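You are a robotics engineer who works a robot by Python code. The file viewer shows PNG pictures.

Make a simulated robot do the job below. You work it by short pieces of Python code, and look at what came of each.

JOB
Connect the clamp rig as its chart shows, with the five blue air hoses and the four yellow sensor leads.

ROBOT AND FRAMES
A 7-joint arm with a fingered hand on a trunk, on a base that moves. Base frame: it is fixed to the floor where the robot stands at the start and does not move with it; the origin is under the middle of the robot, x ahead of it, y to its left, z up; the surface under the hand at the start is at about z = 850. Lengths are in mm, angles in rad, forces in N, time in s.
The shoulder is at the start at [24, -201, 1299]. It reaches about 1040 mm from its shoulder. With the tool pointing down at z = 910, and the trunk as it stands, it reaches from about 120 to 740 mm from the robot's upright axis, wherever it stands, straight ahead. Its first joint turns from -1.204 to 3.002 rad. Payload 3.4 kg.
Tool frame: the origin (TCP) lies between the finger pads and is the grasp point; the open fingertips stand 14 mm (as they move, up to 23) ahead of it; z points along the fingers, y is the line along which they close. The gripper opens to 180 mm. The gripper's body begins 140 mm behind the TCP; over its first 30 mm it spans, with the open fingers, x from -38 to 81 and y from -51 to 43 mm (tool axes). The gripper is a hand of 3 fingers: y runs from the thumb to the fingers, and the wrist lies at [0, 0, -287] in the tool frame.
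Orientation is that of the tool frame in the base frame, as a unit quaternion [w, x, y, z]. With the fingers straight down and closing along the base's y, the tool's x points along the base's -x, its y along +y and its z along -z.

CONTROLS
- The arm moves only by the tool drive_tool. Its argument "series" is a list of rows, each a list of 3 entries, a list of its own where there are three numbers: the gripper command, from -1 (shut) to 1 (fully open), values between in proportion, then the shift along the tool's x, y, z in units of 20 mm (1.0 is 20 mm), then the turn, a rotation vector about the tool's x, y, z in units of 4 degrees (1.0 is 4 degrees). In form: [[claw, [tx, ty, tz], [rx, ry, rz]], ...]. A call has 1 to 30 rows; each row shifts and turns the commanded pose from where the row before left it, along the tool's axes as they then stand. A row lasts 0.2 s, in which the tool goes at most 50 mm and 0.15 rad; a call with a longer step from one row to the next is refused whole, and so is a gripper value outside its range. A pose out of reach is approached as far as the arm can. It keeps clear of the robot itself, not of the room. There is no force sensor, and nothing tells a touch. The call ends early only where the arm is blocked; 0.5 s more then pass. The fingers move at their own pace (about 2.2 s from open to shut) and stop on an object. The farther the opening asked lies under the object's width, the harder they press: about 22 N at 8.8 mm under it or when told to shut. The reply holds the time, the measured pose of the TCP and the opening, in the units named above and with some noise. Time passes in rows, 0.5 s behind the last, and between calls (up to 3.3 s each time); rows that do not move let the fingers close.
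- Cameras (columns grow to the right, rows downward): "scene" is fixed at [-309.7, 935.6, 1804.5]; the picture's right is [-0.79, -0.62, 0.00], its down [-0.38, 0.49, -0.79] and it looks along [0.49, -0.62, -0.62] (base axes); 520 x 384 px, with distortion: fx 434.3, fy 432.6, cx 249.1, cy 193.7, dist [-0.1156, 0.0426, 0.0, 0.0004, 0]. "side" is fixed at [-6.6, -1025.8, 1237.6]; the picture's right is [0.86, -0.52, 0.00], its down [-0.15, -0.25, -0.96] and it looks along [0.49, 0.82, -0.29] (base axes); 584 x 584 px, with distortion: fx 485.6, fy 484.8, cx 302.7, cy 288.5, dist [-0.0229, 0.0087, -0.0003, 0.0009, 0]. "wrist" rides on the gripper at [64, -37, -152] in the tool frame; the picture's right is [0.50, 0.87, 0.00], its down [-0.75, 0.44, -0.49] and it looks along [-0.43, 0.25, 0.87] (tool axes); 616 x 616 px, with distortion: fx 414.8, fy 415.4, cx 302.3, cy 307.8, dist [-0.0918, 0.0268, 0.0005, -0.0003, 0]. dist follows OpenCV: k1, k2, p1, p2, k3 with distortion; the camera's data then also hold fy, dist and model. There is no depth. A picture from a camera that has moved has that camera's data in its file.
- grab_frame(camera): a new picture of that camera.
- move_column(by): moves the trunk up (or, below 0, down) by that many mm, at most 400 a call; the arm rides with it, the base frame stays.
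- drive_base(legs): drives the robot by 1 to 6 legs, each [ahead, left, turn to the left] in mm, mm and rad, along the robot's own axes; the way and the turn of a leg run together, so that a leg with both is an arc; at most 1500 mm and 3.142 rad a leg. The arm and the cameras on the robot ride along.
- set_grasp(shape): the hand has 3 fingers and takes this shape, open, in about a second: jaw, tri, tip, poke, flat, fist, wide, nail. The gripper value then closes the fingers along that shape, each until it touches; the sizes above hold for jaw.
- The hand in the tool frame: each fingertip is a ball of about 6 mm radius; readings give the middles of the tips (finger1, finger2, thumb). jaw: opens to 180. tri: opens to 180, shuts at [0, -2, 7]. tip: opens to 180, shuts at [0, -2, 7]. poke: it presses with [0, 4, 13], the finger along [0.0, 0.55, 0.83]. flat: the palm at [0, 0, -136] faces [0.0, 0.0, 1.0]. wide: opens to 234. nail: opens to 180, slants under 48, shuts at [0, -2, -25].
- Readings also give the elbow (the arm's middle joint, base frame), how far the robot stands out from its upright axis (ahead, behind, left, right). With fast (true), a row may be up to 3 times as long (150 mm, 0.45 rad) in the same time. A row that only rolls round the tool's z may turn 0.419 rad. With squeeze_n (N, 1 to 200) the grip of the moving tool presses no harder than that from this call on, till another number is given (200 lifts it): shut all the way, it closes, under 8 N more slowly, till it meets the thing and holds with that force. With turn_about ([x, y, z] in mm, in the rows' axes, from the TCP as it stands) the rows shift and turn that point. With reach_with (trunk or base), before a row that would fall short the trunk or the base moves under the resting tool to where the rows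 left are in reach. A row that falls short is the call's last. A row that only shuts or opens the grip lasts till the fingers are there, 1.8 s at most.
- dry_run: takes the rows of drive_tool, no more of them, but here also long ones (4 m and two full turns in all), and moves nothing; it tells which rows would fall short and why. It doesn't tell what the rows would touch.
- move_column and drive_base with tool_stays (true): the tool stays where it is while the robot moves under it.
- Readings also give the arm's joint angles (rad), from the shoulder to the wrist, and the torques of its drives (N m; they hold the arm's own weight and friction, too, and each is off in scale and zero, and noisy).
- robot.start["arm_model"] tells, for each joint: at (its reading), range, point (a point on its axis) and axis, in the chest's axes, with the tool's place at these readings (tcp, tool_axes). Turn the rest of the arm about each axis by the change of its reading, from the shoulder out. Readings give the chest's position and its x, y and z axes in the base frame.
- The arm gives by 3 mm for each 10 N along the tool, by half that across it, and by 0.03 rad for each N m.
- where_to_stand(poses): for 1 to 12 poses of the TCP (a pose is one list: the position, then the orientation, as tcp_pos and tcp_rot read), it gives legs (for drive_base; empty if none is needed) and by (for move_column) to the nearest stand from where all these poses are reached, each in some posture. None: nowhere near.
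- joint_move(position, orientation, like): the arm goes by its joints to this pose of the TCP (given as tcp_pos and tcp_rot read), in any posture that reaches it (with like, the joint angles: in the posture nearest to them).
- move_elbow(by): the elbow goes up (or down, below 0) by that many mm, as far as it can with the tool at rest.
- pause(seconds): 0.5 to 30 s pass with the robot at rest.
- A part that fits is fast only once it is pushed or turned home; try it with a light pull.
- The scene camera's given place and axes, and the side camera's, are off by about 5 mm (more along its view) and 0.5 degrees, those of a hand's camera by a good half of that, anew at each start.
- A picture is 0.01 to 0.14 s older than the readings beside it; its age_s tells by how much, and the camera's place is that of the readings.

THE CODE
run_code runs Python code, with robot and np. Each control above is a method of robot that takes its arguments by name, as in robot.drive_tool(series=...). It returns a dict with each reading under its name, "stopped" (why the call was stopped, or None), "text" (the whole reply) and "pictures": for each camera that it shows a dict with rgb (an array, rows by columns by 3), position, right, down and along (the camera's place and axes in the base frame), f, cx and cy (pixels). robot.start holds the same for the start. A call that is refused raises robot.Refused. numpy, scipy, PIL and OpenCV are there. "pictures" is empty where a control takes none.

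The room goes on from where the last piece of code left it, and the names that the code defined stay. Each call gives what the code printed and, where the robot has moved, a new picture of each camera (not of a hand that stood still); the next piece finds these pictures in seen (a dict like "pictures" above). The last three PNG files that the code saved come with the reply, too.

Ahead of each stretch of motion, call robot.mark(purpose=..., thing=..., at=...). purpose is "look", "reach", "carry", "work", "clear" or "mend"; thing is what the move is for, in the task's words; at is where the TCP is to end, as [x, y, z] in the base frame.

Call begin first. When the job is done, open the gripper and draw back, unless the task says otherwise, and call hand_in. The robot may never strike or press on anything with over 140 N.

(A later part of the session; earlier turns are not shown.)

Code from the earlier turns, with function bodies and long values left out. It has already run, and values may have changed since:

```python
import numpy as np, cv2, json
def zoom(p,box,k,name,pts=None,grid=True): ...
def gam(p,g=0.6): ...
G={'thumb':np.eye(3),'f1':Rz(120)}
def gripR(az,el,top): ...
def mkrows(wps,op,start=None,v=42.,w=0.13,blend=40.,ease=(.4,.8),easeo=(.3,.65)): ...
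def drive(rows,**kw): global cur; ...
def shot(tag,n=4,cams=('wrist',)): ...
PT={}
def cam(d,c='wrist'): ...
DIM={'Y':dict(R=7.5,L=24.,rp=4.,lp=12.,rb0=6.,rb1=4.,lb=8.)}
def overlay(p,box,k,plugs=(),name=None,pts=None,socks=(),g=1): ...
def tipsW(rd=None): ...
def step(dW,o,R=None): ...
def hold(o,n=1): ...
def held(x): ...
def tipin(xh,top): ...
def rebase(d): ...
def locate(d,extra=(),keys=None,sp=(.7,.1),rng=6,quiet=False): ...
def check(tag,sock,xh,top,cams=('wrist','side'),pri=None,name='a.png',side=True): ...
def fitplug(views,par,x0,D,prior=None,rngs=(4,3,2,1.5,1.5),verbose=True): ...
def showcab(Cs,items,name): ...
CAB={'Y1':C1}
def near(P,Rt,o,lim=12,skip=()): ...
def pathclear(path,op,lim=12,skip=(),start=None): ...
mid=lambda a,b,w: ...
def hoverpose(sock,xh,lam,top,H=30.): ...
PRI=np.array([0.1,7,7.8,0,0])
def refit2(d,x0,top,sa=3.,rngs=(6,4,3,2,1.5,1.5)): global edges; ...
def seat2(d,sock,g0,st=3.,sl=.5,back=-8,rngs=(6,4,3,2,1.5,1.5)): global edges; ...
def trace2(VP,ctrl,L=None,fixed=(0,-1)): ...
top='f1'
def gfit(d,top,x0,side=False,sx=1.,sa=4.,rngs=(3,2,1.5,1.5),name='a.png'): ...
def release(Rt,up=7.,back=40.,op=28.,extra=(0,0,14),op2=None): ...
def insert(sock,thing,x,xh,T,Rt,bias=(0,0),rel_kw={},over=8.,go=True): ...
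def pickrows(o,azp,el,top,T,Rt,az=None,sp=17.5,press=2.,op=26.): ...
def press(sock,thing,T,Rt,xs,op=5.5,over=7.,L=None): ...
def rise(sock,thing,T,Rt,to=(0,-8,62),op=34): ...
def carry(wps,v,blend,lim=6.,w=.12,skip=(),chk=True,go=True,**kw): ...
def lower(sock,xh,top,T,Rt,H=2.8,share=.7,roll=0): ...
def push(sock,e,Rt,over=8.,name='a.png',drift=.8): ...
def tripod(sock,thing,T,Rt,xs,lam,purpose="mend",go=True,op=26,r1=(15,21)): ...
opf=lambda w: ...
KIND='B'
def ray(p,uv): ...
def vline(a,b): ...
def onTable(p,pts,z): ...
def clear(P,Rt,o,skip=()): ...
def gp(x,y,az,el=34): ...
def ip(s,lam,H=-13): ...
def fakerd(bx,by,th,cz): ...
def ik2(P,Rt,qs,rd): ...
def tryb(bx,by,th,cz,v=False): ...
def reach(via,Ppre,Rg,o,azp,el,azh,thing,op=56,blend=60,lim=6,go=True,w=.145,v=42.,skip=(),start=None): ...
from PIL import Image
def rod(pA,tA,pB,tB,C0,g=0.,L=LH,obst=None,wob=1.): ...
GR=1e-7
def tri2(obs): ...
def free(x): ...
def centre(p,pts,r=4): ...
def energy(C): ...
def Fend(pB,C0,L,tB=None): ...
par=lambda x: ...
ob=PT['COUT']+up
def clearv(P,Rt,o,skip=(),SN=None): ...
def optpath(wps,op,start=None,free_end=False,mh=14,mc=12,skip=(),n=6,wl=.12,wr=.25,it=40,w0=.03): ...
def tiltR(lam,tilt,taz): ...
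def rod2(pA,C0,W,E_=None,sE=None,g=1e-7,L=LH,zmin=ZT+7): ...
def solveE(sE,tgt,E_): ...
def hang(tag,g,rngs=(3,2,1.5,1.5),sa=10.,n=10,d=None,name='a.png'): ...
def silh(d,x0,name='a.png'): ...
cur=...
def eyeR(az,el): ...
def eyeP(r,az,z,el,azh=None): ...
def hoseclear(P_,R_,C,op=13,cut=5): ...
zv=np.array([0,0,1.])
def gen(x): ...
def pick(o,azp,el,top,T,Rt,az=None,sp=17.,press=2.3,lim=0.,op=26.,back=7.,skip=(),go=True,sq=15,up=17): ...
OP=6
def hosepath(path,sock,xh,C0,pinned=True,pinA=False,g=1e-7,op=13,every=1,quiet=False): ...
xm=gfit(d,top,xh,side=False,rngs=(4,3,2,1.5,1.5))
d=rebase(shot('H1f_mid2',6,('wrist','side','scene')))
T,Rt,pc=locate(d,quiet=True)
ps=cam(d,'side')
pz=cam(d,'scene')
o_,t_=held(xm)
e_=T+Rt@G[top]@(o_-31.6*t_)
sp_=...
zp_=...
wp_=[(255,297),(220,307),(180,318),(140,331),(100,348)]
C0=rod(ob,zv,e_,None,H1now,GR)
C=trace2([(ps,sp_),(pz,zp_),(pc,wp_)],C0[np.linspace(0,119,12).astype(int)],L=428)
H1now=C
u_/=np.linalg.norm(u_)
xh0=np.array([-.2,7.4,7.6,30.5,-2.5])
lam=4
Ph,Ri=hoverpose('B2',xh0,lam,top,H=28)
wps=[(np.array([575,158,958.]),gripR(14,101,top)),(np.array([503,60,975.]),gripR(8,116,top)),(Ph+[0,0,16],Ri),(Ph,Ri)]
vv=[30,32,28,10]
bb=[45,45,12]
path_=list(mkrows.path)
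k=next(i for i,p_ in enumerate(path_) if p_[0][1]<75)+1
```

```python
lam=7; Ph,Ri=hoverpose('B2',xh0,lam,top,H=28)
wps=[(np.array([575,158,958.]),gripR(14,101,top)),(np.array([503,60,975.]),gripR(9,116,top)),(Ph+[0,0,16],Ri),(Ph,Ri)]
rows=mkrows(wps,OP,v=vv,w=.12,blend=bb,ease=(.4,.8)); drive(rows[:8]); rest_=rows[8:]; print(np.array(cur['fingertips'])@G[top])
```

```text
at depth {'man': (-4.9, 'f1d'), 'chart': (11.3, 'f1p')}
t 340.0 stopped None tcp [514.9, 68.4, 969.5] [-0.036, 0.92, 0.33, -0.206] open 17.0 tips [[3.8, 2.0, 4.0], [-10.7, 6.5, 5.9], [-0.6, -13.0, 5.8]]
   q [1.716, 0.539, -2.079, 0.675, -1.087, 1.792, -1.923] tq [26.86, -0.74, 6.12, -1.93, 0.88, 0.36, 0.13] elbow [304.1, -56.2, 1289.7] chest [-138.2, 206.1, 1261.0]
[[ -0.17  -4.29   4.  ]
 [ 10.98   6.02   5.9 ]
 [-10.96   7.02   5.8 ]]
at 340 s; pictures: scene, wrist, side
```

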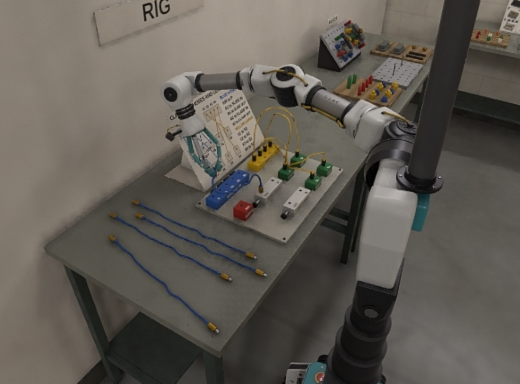

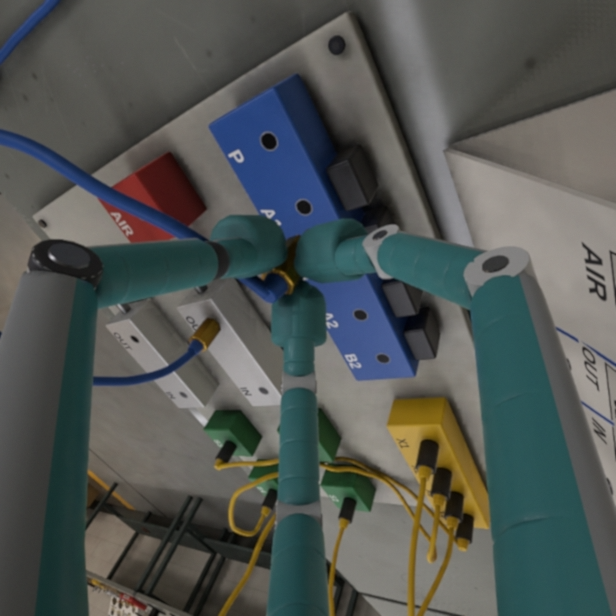

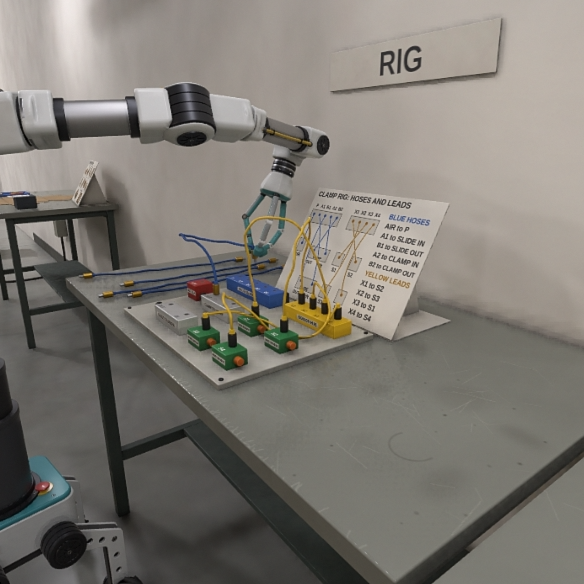

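```python
r=drive(rest_+hold(OP,1)); print(np.array(cur['fingertips'])@G[top])
d,T,Rt,x=check('B2_hover2','B2',xh0,top,pri=PRI)
```

```text
t 342.2 stopped None tcp [508.2, -51.5, 956.7] [-0.029, 0.916, 0.3, -0.263] open 15.6 tips [[3.9, 2.6, 3.8], [-10.7, 8.4, 6.2], [-0.1, -11.4, 5.3]]
   q [1.658, 0.607, -2.129, 0.483, -1.148, 1.909, -2.128] tq [26.2, 0.24, 4.91, -2.27, 0.71, 0.38, 0.12] elbow [298.7, -81.4, 1265.9] chest [-138.4, 203.3, 1262.7]
[[ 0.3  -4.68  3.8 ]
 [12.62  5.07  6.2 ]
 [-9.82  5.79  5.3 ]]
locate ['B1', 'A2', 'B2'] shift [-0.2  -0.75 -0.35] turn [-0.03 -0.02  0.08] res [[0.2, -0.1], [-0.0, 0.4], [-0.2, -0.2]]
fit [ 0.74  6.97  7.34 29.43 -4.04] n [56] med 0.31 sd [0.26 0.29 0.69 1.68 0.64]
tip g [-1.3  -7.25 32.53] tip - B2 [-0.68 -1.05 28.25] axis [-1.3   0.98]
at 342 s; pictures: scene, wrist, side, a.png
```

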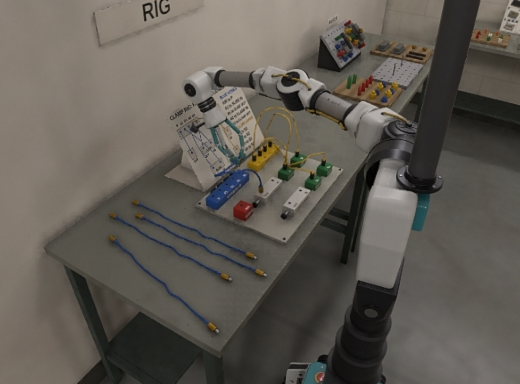

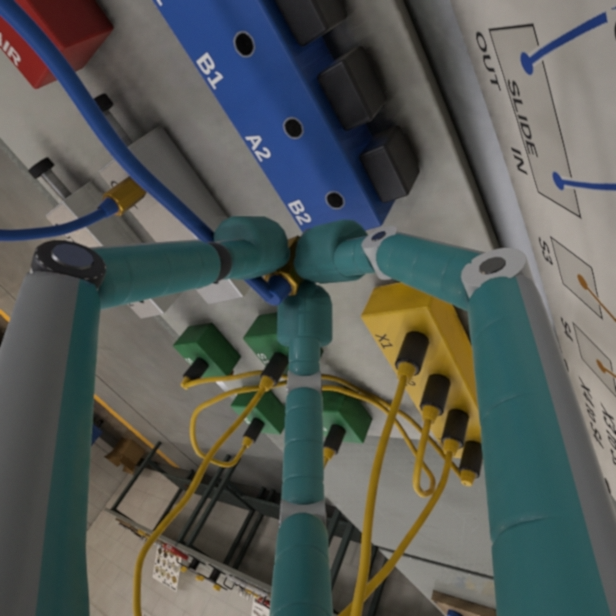

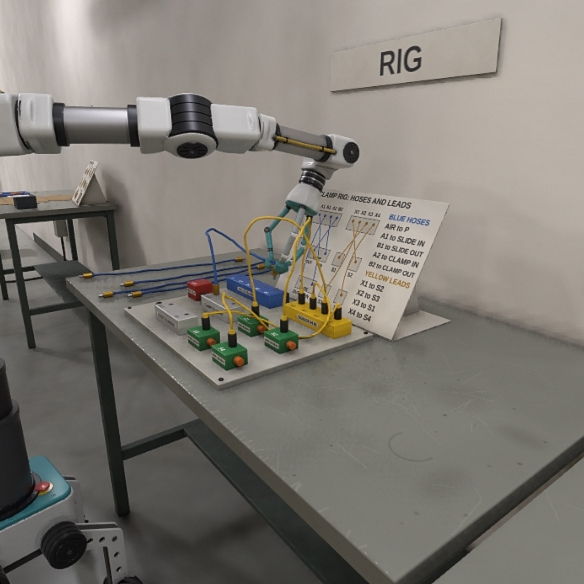

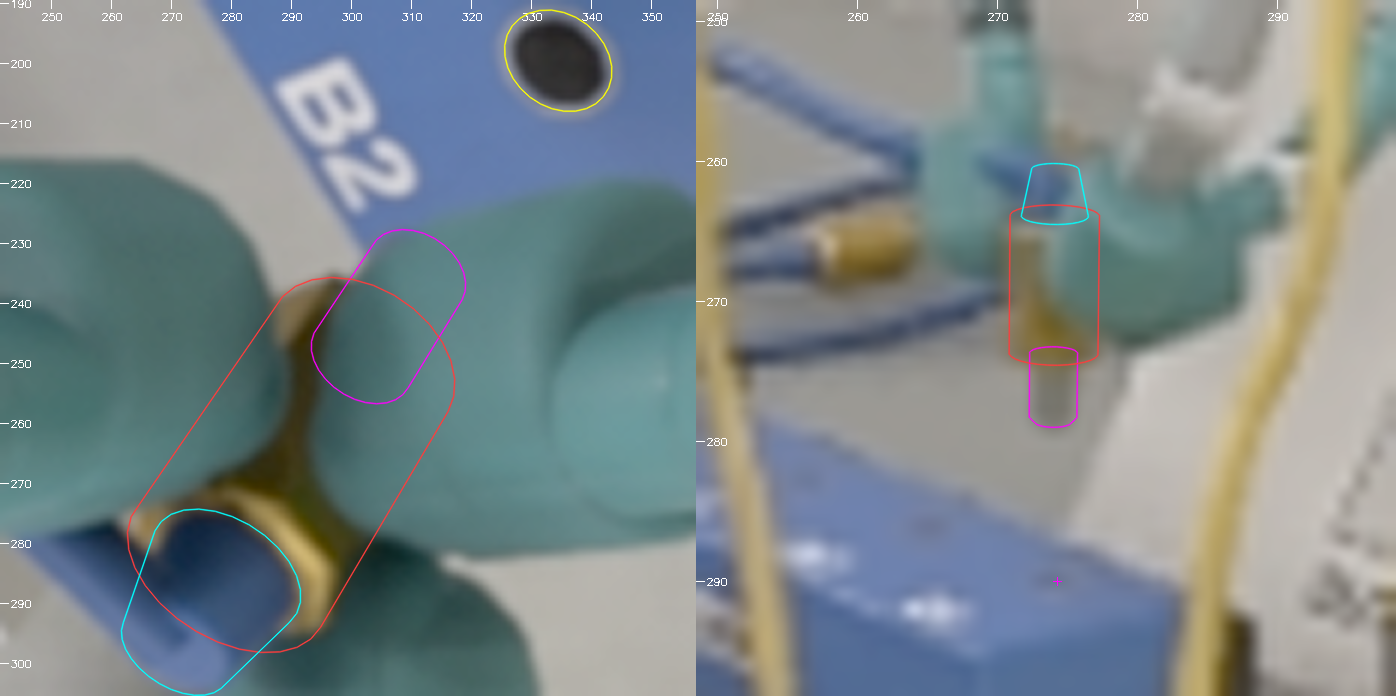

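```python
xh=x
robot.mark(purpose="work",thing="push the first blue hose's plug into B2",at=(Ph-[0,0,40]).tolist())
lower('B2',xh,top,T,Rt,share=.7,H=3.2)
d,T,Rt,x=check('B2_near','B2',xh,top,pri=xh); x2=gfit(d,top,x,side=True,rngs=(2,1.5,1.5),name='b.png'); print(T+Rt@tipin(x2,top)-PT['B2'])
```

```text
at depth {'man': (-1.0, 'f1d')}
t 343.4 stopped None tcp [506.2, -51.2, 930.9] [-0.023, 0.919, 0.298, -0.259] open 15.6 tips [[3.9, 2.6, 3.8], [-10.7, 8.4, 6.2], [-0.1, -11.4, 5.3]]
   q [1.653, 0.621, -2.133, 0.527, -1.15, 1.866, -2.096] tq [25.74, -0.52, 4.72, -2.17, 0.58, 0.3, 0.14] elbow [296.7, -87.1, 1252.2] chest [-137.8, 202.9, 1252.1]
locate ['SIN', 'B1', 'A2'] shift [ 0.85 -0.28 -0.07] turn [-0.04  0.06  0.02] res [[0.1, 0.1], [0.2, -0.2], [-0.2, 0.2]]
fit [ 1.05  6.66  7.21 30.12 -4.57] n [51] med 0.31 sd [0.25 0.35 0.69 2.11 0.68]
tip g [-1.26 -7.85 32.21] tip - B2 [ 0.75 -0.76  1.88] axis [0.12 1.05]
fit [ 1.2   6.75  7.55 30.13 -4.67] n [50, 17] med 0.20 sd [0.25 0.29 0.66 1.64 0.66]
   s -14.4 side -0.3 up 11.8 dist 11.8
   s -18.2 side -11.5 up 1.2 dist 11.6
   s -17.6 side 10.9 up 2.9 dist 11.3
tip [-1.16 -7.76 32.55]
[ 0.52 -0.91  1.64]
at 343 s; pictures: scene, wrist, side, a.png, b.png
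```

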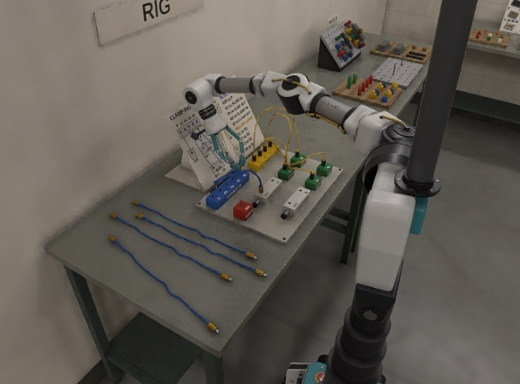

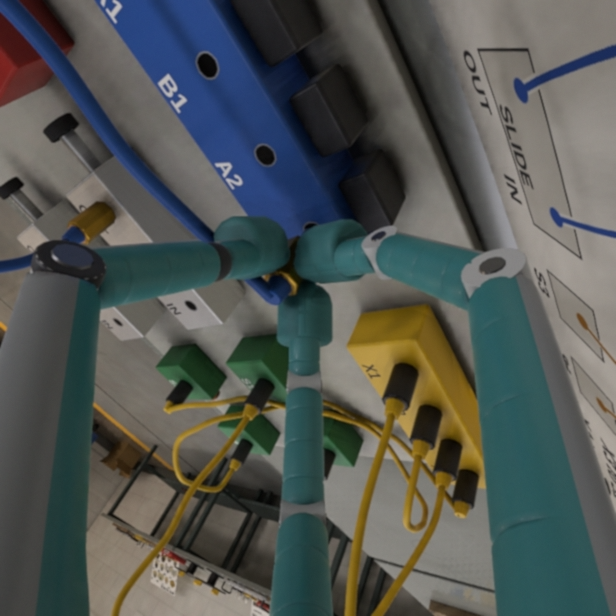

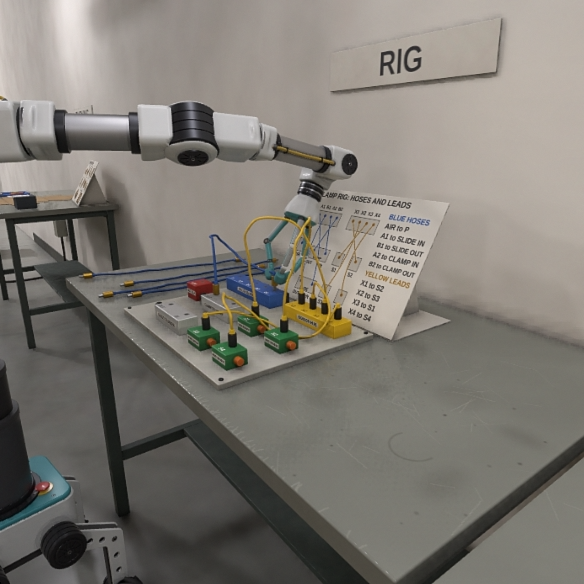

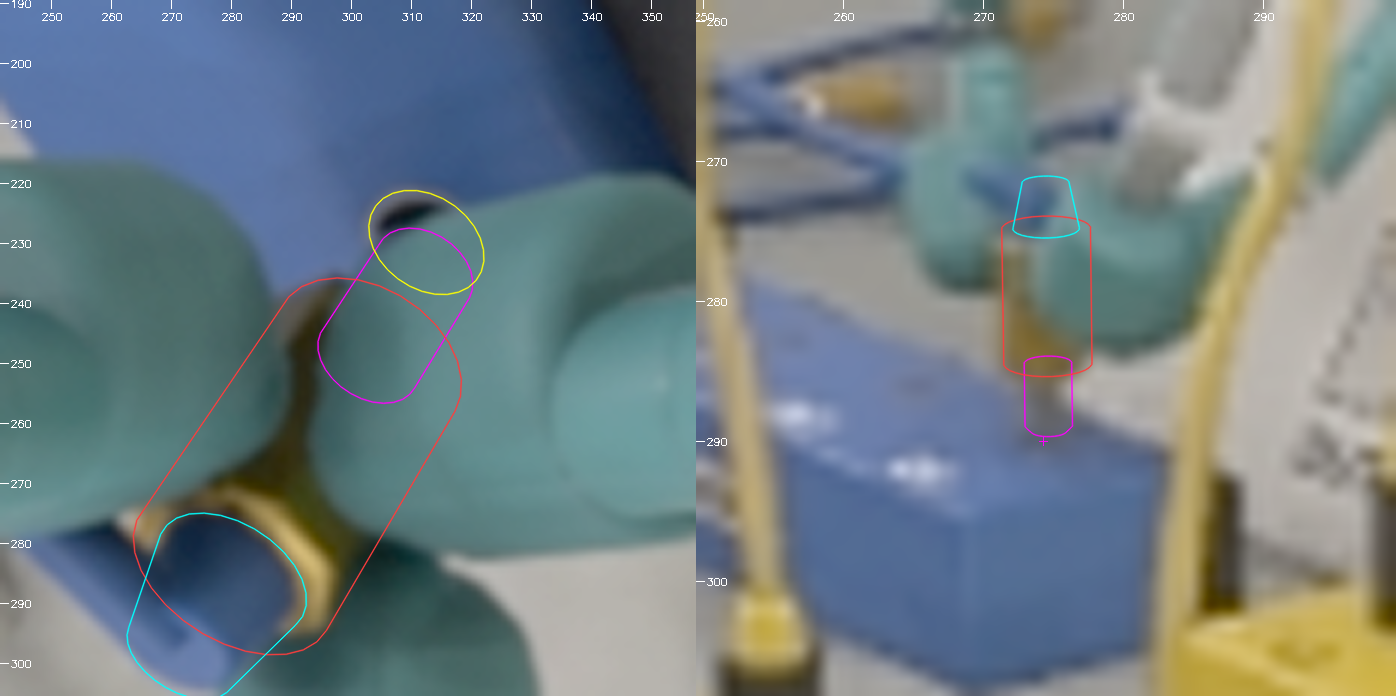

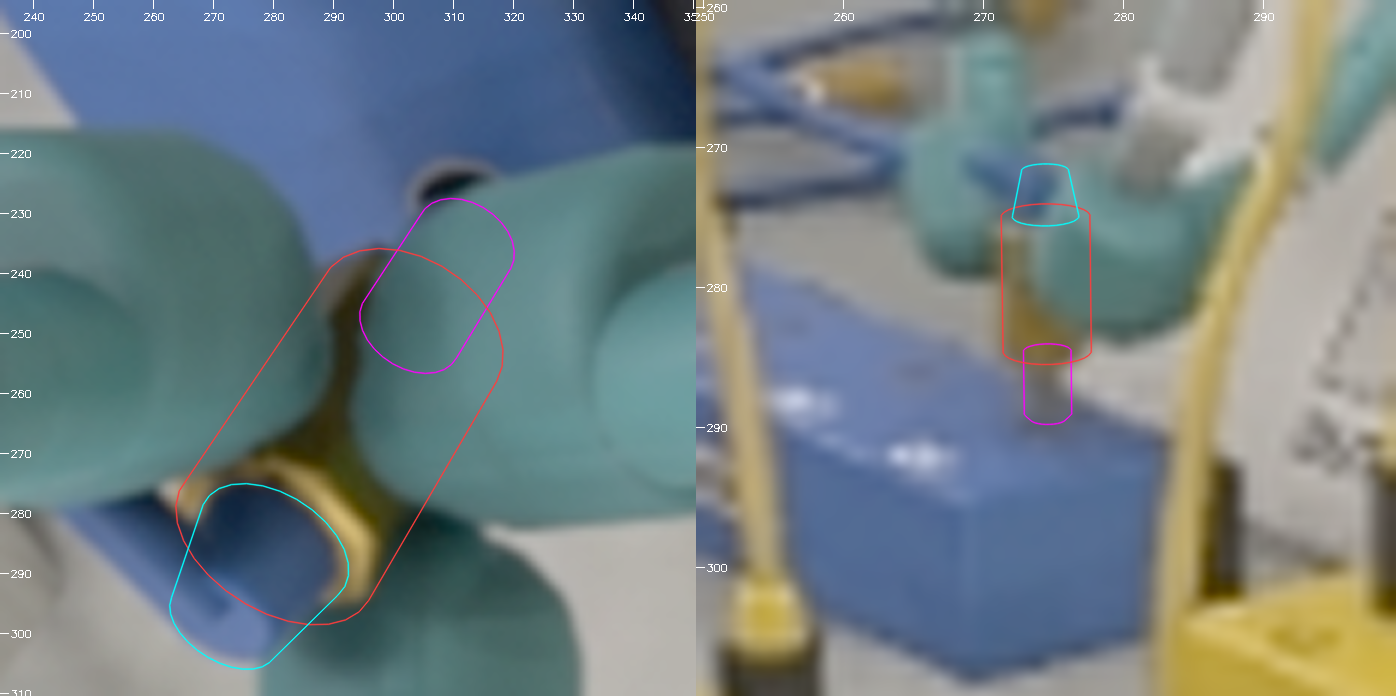

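```python
insert('B2','first blue hose\'s plug',x,x2,T,Rt,over=8,go=False)
d,T,Rt,xs,F=insert.last; print(np.array(cur['fingertips'])@G[top])
```

```text
off [ 0.64 -0.84  1.76]
t 345.4 stopped None tcp [507.2, -49.9, 912.5] [-0.024, 0.919, 0.299, -0.258] open 6.0 tips [[7.5, 3.1, 7.6], [-7.4, 3.7, 6.8], [-0.1, -7.6, 6.4]]
   q [1.613, 0.602, -2.126, 0.485, -1.145, 1.848, -2.115] tq [22.38, -0.51, 3.89, -2.07, 0.62, -0.58, 0.03] elbow [298.5, -78.3, 1239.0] chest [-140.1, 204.9, 1252.4]
locate ['CIN', 'B1', 'A2'] shift [ 0.48  0.05 -0.74] turn [0.06 0.02 0.11] res [[0.0, -0.1], [0.2, -0.2], [-0.2, 0.3]]
fit [-2.95  0.02 -0.06 -0.    0.01] n [9] med 0.00 sd [0.61 0.39 0.38 0.1  0.1 ]
fit [ 5.05  0.41 -0.61 -0.06  0.09] n [0] med 0.00 sd [6.18 2.72 2.33 0.73 0.69]
fit [-2.95  0.02 -0.06 -0.    0.01] n [9] med 0.00 sd [0.61 0.39 0.38 0.1  0.1 ]
F [-0.27 -0.65  5.7 ] gap -2.95 tips [ 4.94 12.37 11.58]
STILL HOLDING
[[-1.07 -8.05  7.6 ]
 [ 6.9   4.56  6.8 ]
 [-6.53  3.89  6.4 ]]
at 345 s; pictures: scene, wrist, side, a.png
```

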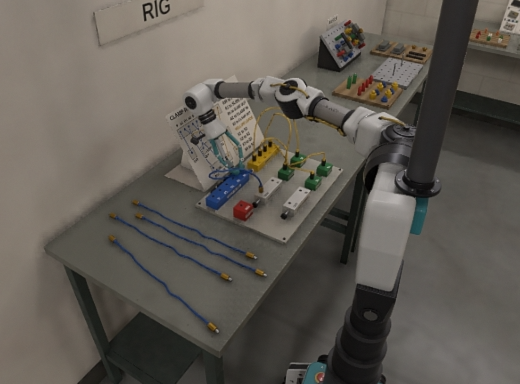

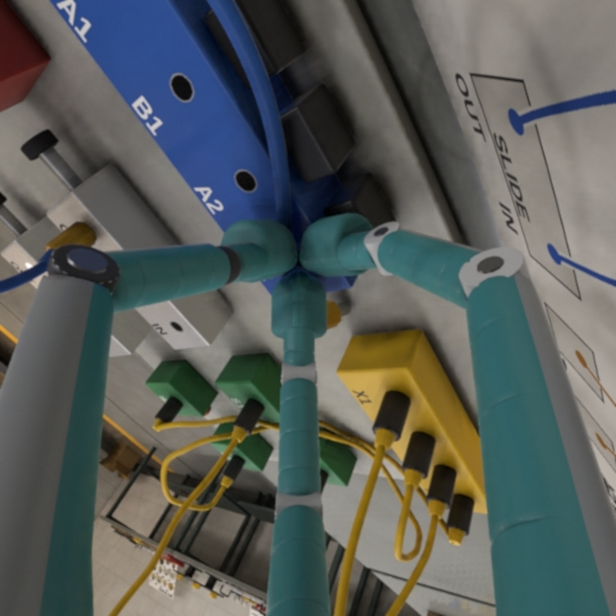

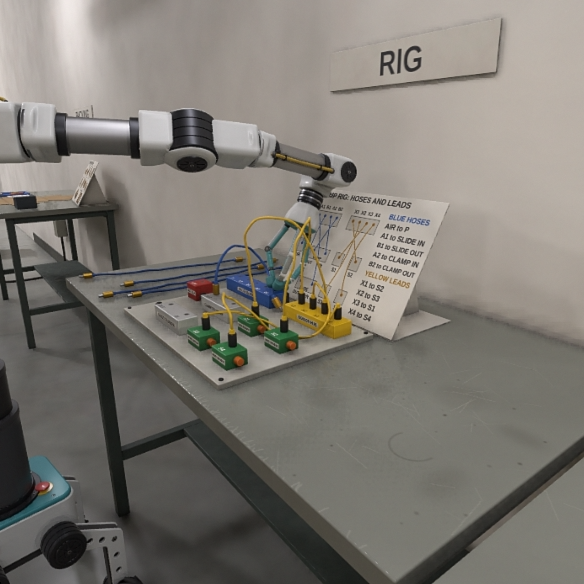

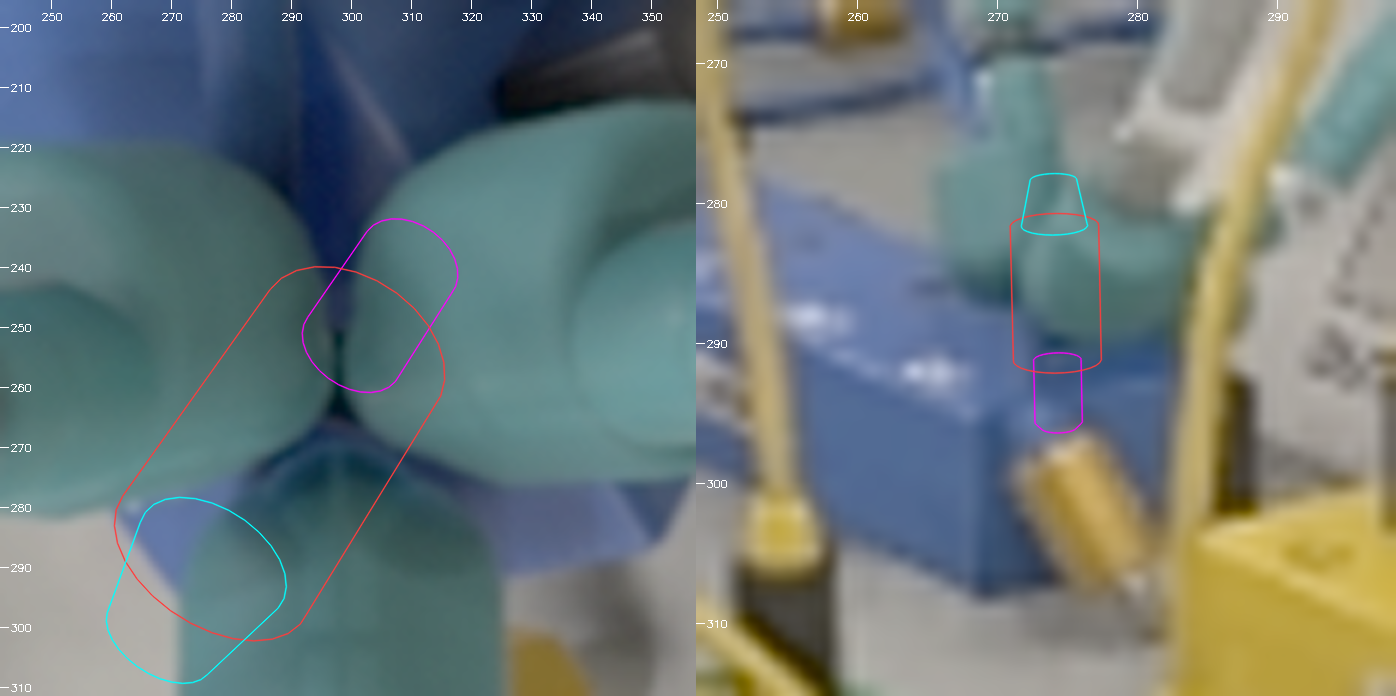

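```python
d=rebase(shot('B2_lost',8,('wrist','side','scene'))); T,Rt,pc=locate(d); ps=cam(d,'side'); pz=cam(d,'scene')
Image.fromarray(np.hstack([zoom(gam(pz,.7),(200,135,290,205),10,None),zoom(gam(ps,.7),(205,235,305,320),9,None)[:700]])).save('b.png')
zoom(gam(pc,.55),(140,0,400,360),3,'a.png'); print(tipsW()-PT['B2'])
```

```text
locate ['CIN', 'B1', 'A2'] shift [ 0.47  0.05 -0.74] turn [0.06 0.02 0.11] res [[0.0, -0.1], [0.2, -0.2], [-0.2, 0.3]]
[[13.1   3.84  5.67]
 [ 3.57 -4.92 13.12]
 [ 2.72  8.49 12.33]]
at 345 s; pictures: b.png, a.png
```

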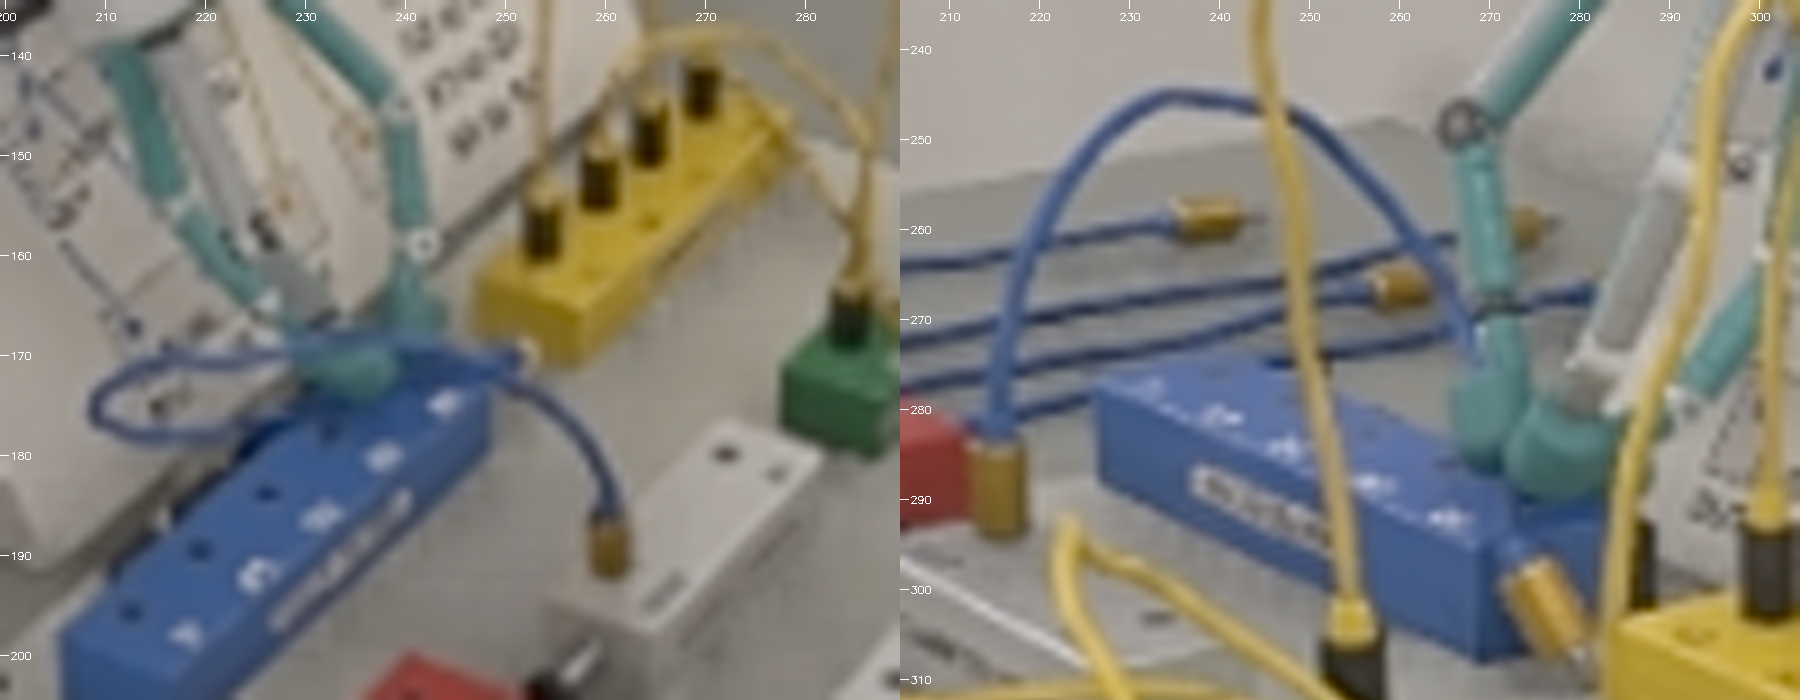

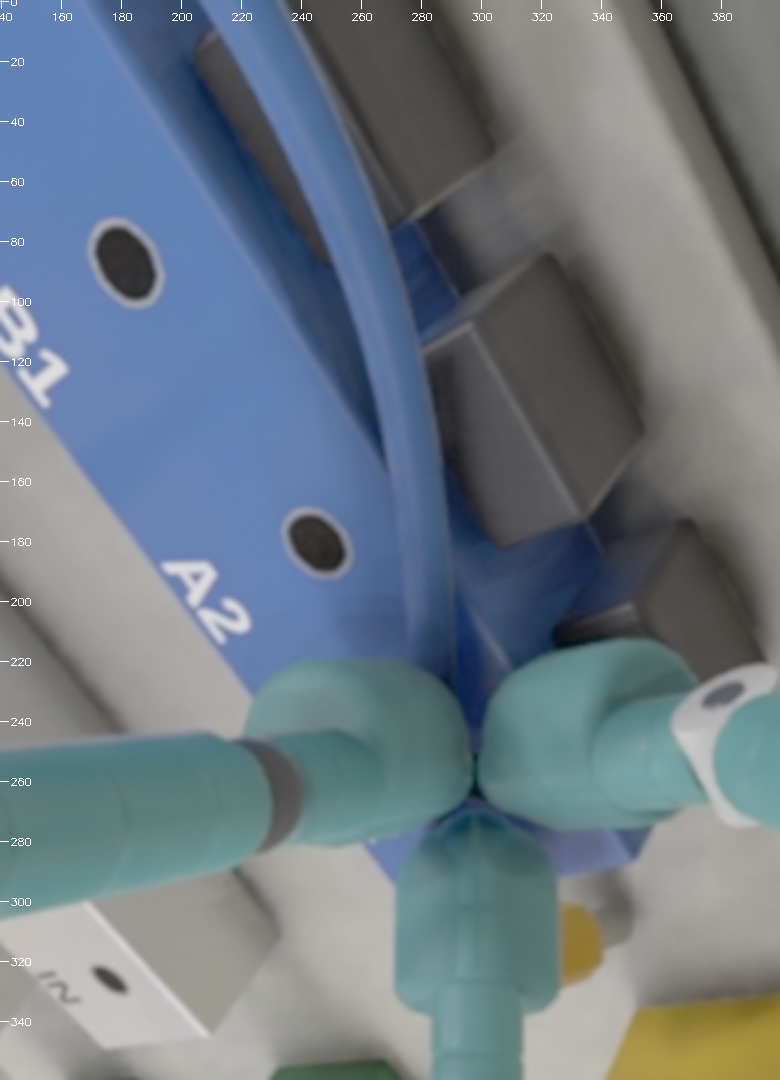

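```python
m_=tri2([(ps,(276.5,302.3)),(pc,(318,308))]); print(m_)
xg=fitplug([pc,ps],gen,[489,-83,886,-60,52],DIM[KIND],rngs=(6,4,3,2,1.5)); o,t=gen(xg); e_=o-31.6*t; print(o+12*t,e_)
sp_=[(215.3,278),(217,267),(220,258),(226,250),(233,245.5),(241,245.5),(249,248),(256,254),(262,262),(267,271),(268.5,275)]
zp_=[(260,183),(257.5,177.5),(252.5,173),(246,170),(238,168.5),(228,169),(218,170.7),(212,172.5),(209,175.5),(213,178),(220,178),(226,177)]
wp_=[(220,3),(236,30),(252,65),(265,105),(275,145),(281,185),(283,213)]
C=trace2([(ps,sp_),(pz,zp_),(pc,wp_)],[ob,[372,0,965],[395,35,985],[430,75,985],[470,100,975],[505,85,955],[515,45,930],[510,0,910],[500,-40,901],e_],L=428); print(C[::6].round()); CAB['H1']=H1now=C
showcab([C],[(pc,(140,0,400,360),1),(pz,(200,145,290,205),8),(ps,(205,235,305,320),6)],'c.png')
overlay(ps,(260,285,295,315),14,[(o,t,DIM[KIND])],'a.png',g=.7);
```

```text
[479.99 -96.42 881.73]
fit [ 485.23  -89.97  888.77 -130.14   48.79] n [20, 23] med 0.03 sd [0.93 1.07 1.11 2.02 1.72]
[ 470.1  -107.9   861.99] [488.62 -85.94 894.79]
length 444.0 cost 89
[[368. -12. 928.]
 [373.  -7. 950.]
 [383.   1. 967.]
 [396.  14. 979.]
 [408.  31. 985.]
 [419.  51. 984.]
 [431.  71. 979.]
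 [446.  85. 978.]
 [467.  92. 980.]
 [489.  91. 978.]
 [507.  86. 967.]
 [520.  77. 950.]
 [527.  65. 931.]
 [530.  50. 916.]
 [532.  31. 914.]
 [532.   9. 918.]
 [526. -12. 921.]
 [516. -32. 919.]
 [504. -51. 912.]
 [493. -70. 903.]]
at 345 s; pictures: c.png, a.png
```

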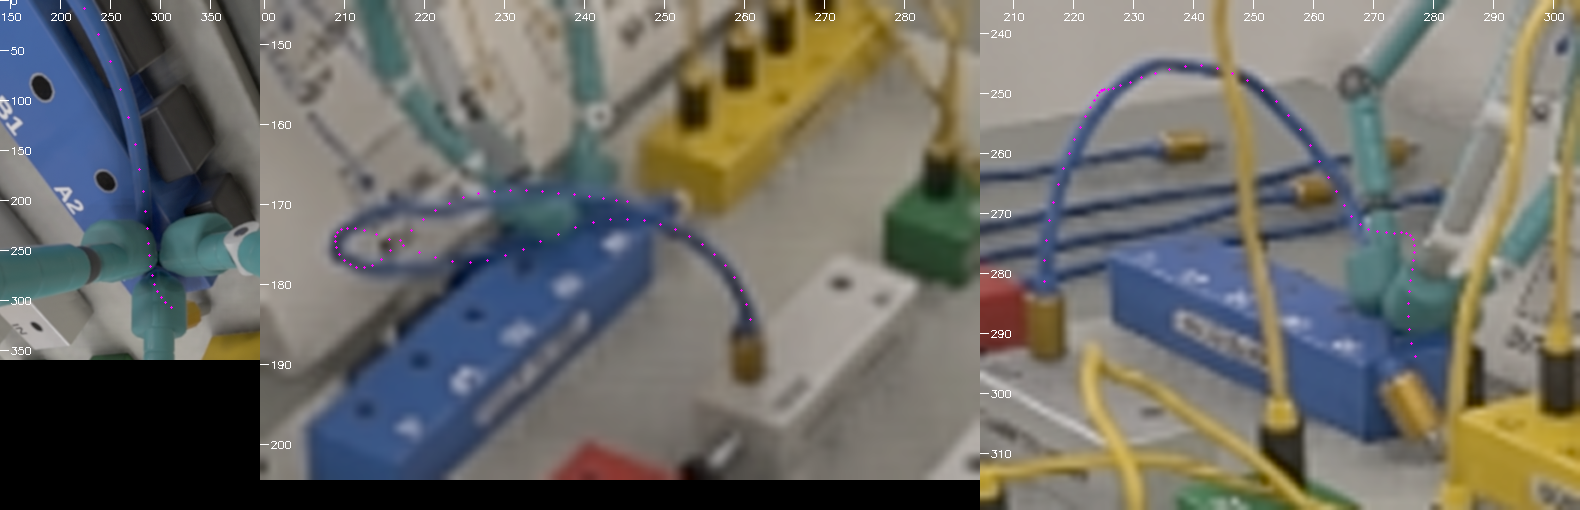

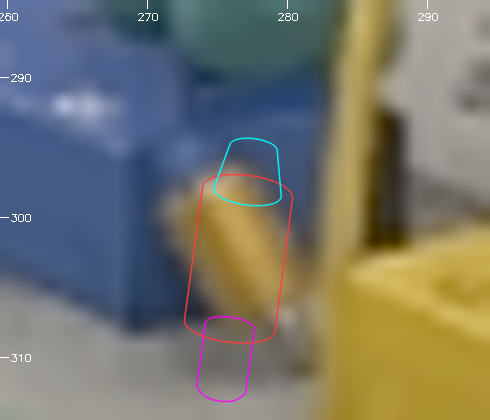

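```python
R1=gripR(-75,90,top); P1=np.array([512,-12,952.])
wps=[(T+[2,2,22],mid(Rt,R1,.12)),(P1,R1)]
rows=[step([0,0,3],24,Rt)]+mkrows(wps,34,start=(T+[0,0,3],Rt),v=[10,16],w=.14,blend=12,ease=(.7,)); print(len(rows),pathclear(mkrows.path,34,20,start=(T,Rt)))
dr=robot.dry_run(series=rows+[step([0,0,-35],34,R1)])['text']; print(dr[:200])
if 'every row is in reach' in dr:
    robot.mark(purpose="mend",thing="take the first blue hose near its plug",at=(P1-[0,0,35]).tolist()); drive(rows+hold(34,1))
```

```text
14 {'man': (-3.5, 'f1d', 0), 'chart': (11.9, 'f1p', 0), '~H1': (5.1, 'f2d', 0)}
every row is in reach
fingertips at the last pose, as now bent (base frame): [[514.0, -19.0, 907.0], [503.0, -9.0, 907.0], [517.0, -6.0, 907.0]]
t 349.0 stopped None tcp [510.4, -12.1, 948.8] [-0.002, 0.924, -0.383, 0.004] open 32.6 tips [[19.5, 11.6, 6.5], [-20.5, 11.9, 7.4], [-0.4, -22.6, 7.8]]
   q [1.95, 0.995, -2.147, 1.363, -1.335, 1.33, -0.23] tq [22.0, -5.43, 10.83, -1.51, 0.88, -0.73, 0.22] elbow [227.0, -216.5, 1314.2] chest [-139.0, 202.7, 1252.6]
at 349 s; pictures: scene, wrist, side
```

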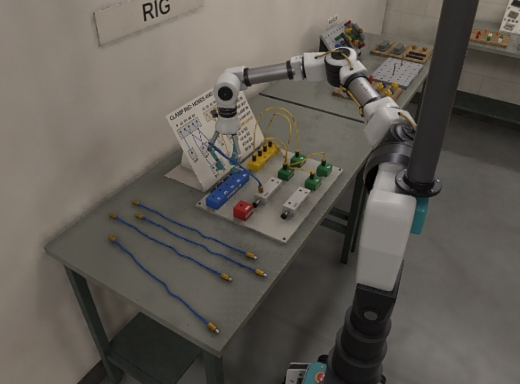

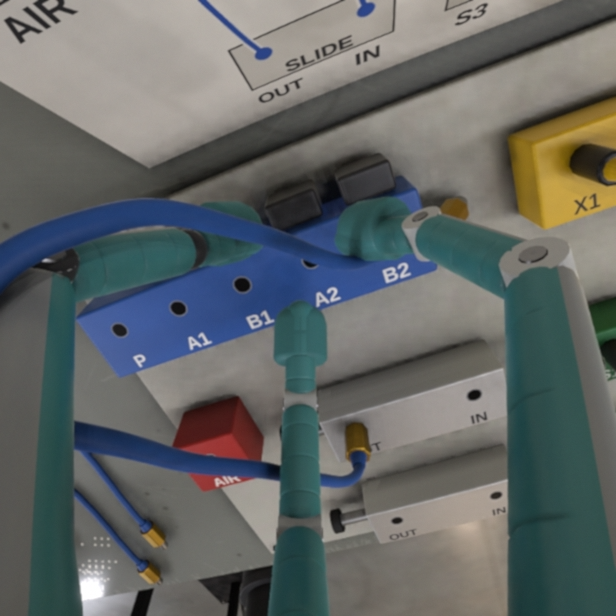

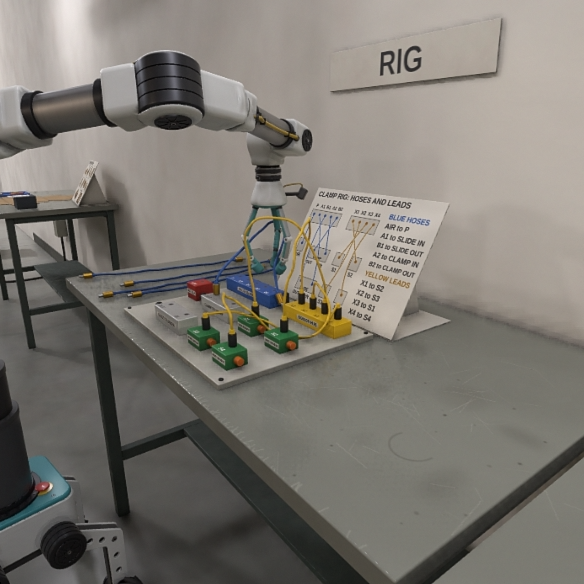

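```python
d=rebase(shot('H1_up',8,('wrist','side','scene'))); T,Rt,pc=locate(d); ps=cam(d,'side'); pz=cam(d,'scene')
Image.fromarray(np.hstack([zoom(gam(pz,.7),(190,115,280,200),9,None)[:756],zoom(gam(ps,.7),(205,195,315,321),6,None)])).save('b.png')
zoom(gam(pc,.55),(0,150,500,520),3,'a.png'); print(tipsW())
```

```text
locate ['CIN', 'SIN'] shift [-0.29 -0.49  0.17] turn [-0.01  0.05 -0.02] res [[-0.0, 0.1], [0.0, -0.1]]
[[516.01 -33.35 942.61]
 [487.54  -5.26 941.52]
 [526.16   4.9  941.45]]
at 349 s; pictures: b.png, a.png
```

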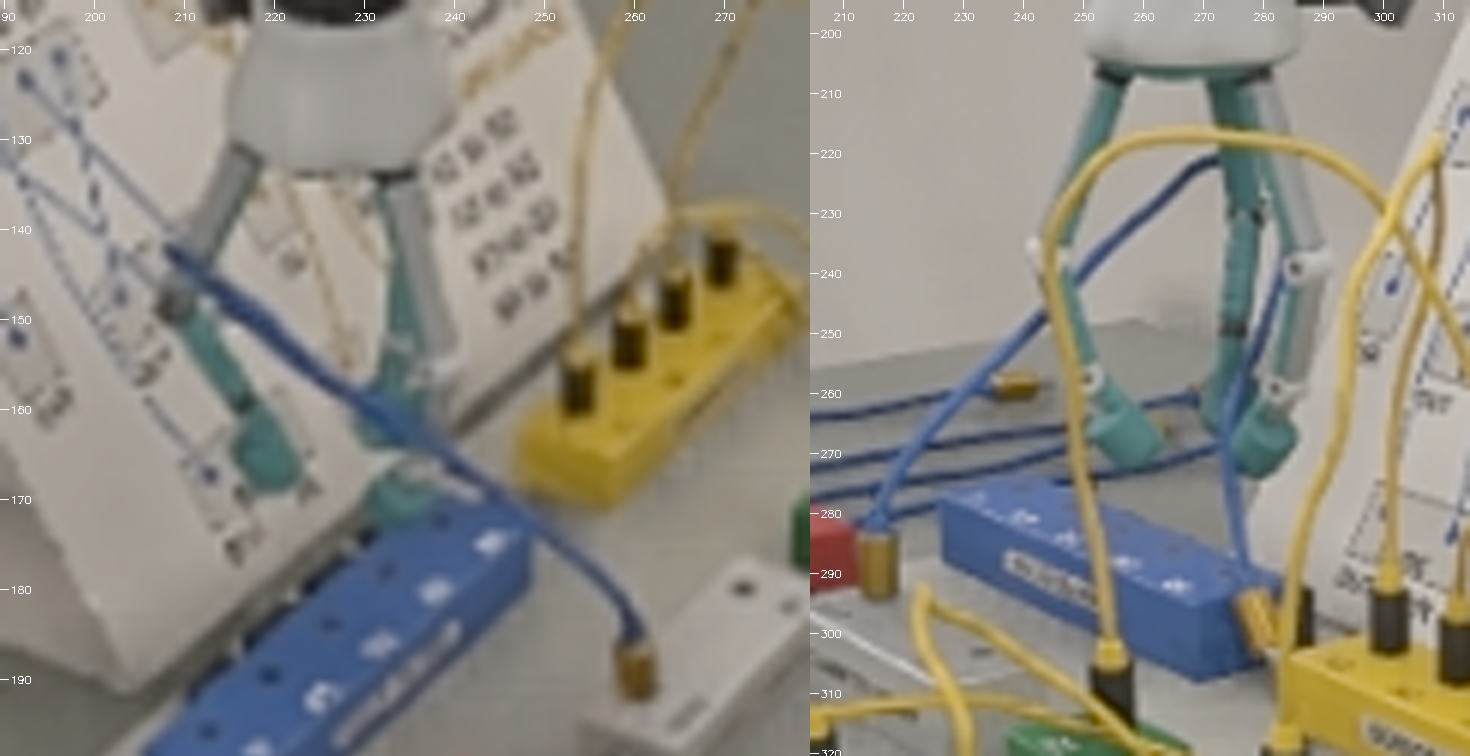

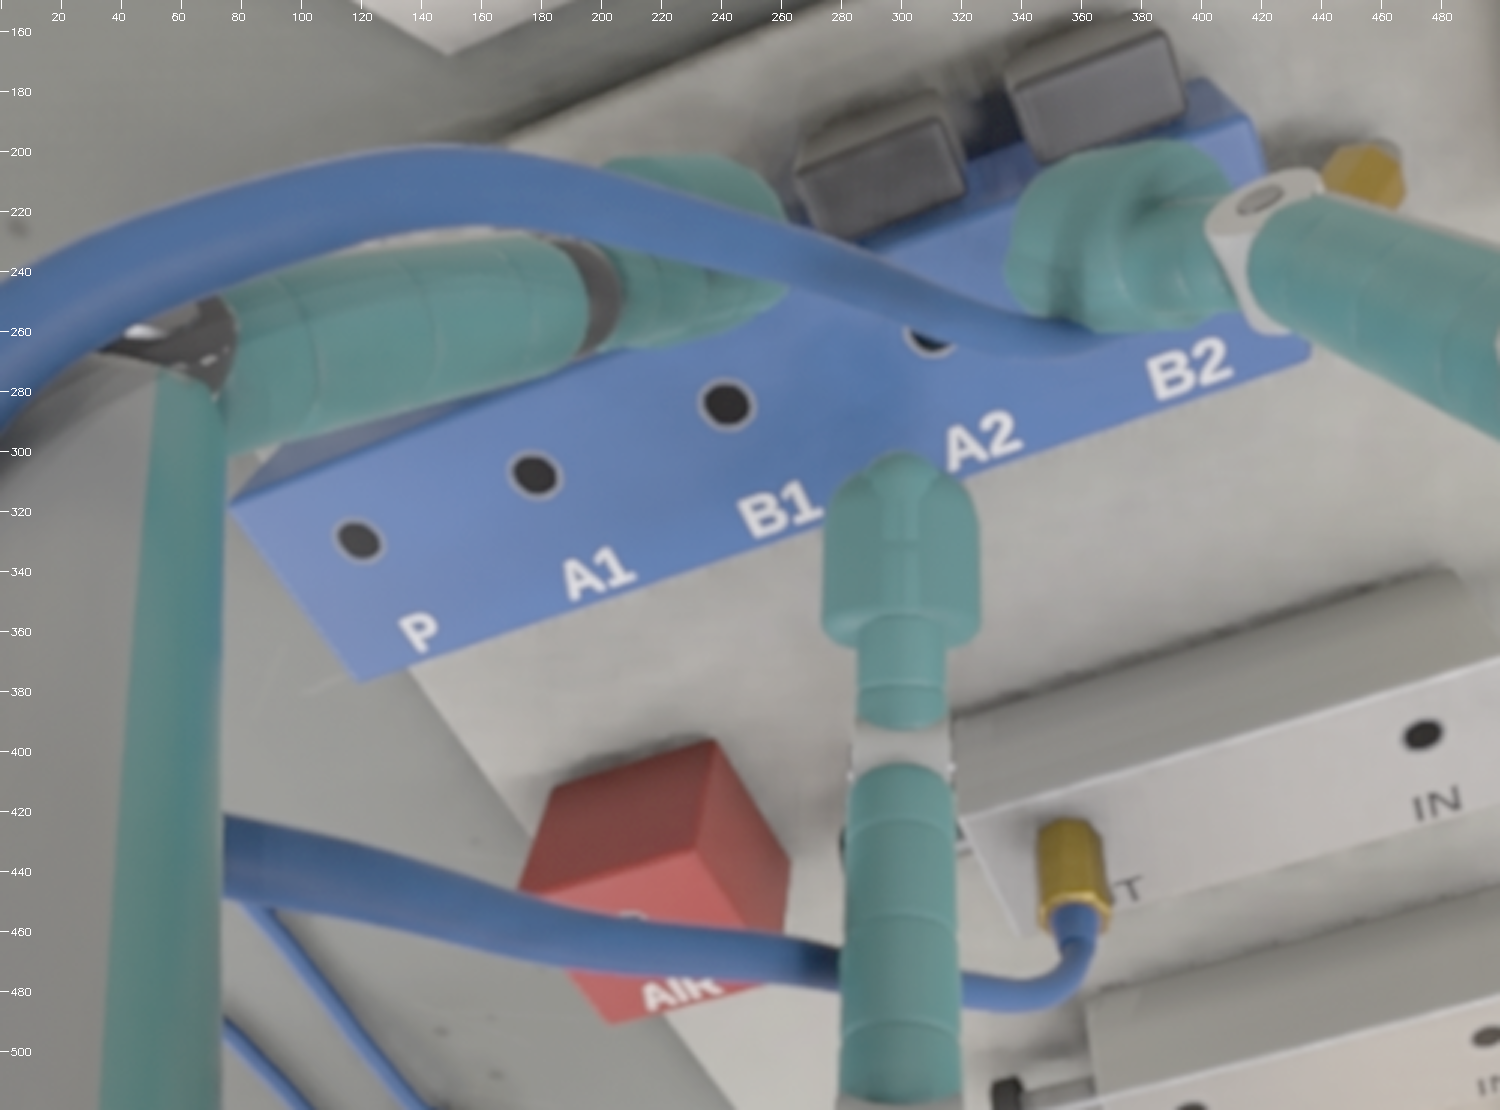

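```python
bk=tri2([(ps,(277.5,294)),(pc,(440,222))]); print(bk)
sp_=[(216,279),(221,271),(229,261),(240,249.5),(250,239.5),(260,230),(268,222.5),(272,221),(282,242),(278,255),(274.5,266),(274,277),(276,288)]
zp_=[(259,183),(254,178),(246,171),(238,164.5),(230,158.5),(220,151),(213,145),(209,142.5)]
wp_=[(355,470),(340,481),(320,479),(275,471),(220,464),(160,453),(110,442),(78,436),(5,268),(50,240),(100,221),(150,212),(200,218),(250,234),(300,251),(335,262),(360,264)]
C=trace2([(ps,sp_),(pz,zp_),(pc,wp_)],[ob,[385,-5,955],[420,10,975],[460,25,1000],[505,40,1020],[548,45,1030],[565,20,1015],[545,0,980],[515,-18,945],[498,-45,920],[495,-75,900]],L=428,fixed=(0,)); print(C[::5].round()); CAB['H1']=H1now=C
showcab([C],[(pc,(0,150,500,520),1),(pz,(190,115,280,200),7),(ps,(205,195,315,321),5)],'c.png')
print(hoseclear(T,Rt,C,33,2))
```

```text
[495.33 -82.28 894.35]
length 429.0 cost 23
[[ 368.  -12.  928.]
 [ 379.   -6.  941.]
 [ 392.   -1.  953.]
 [ 406.    3.  964.]
 [ 421.    6.  974.]
 [ 436.   11.  984.]
 [ 451.   16.  993.]
 [ 466.   22. 1002.]
 [ 481.   29. 1009.]
 [ 496.   37. 1016.]
 [ 512.   43. 1025.]
 [ 527.   47. 1035.]
 [ 542.   44. 1042.]
 [ 555.   34. 1041.]
 [ 563.   21. 1034.]
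 [ 562.   10. 1023.]
 [ 555.    1. 1009.]
 [ 545.   -7.  995.]
 [ 534.  -15.  983.]
 [ 523.  -23.  972.]
 [ 514.  -31.  959.]
 [ 505.  -40.  946.]
 [ 499.  -50.  932.]
 [ 495.  -60.  918.]]
(1, 'f1d')
at 349 s; pictures: c.png
```

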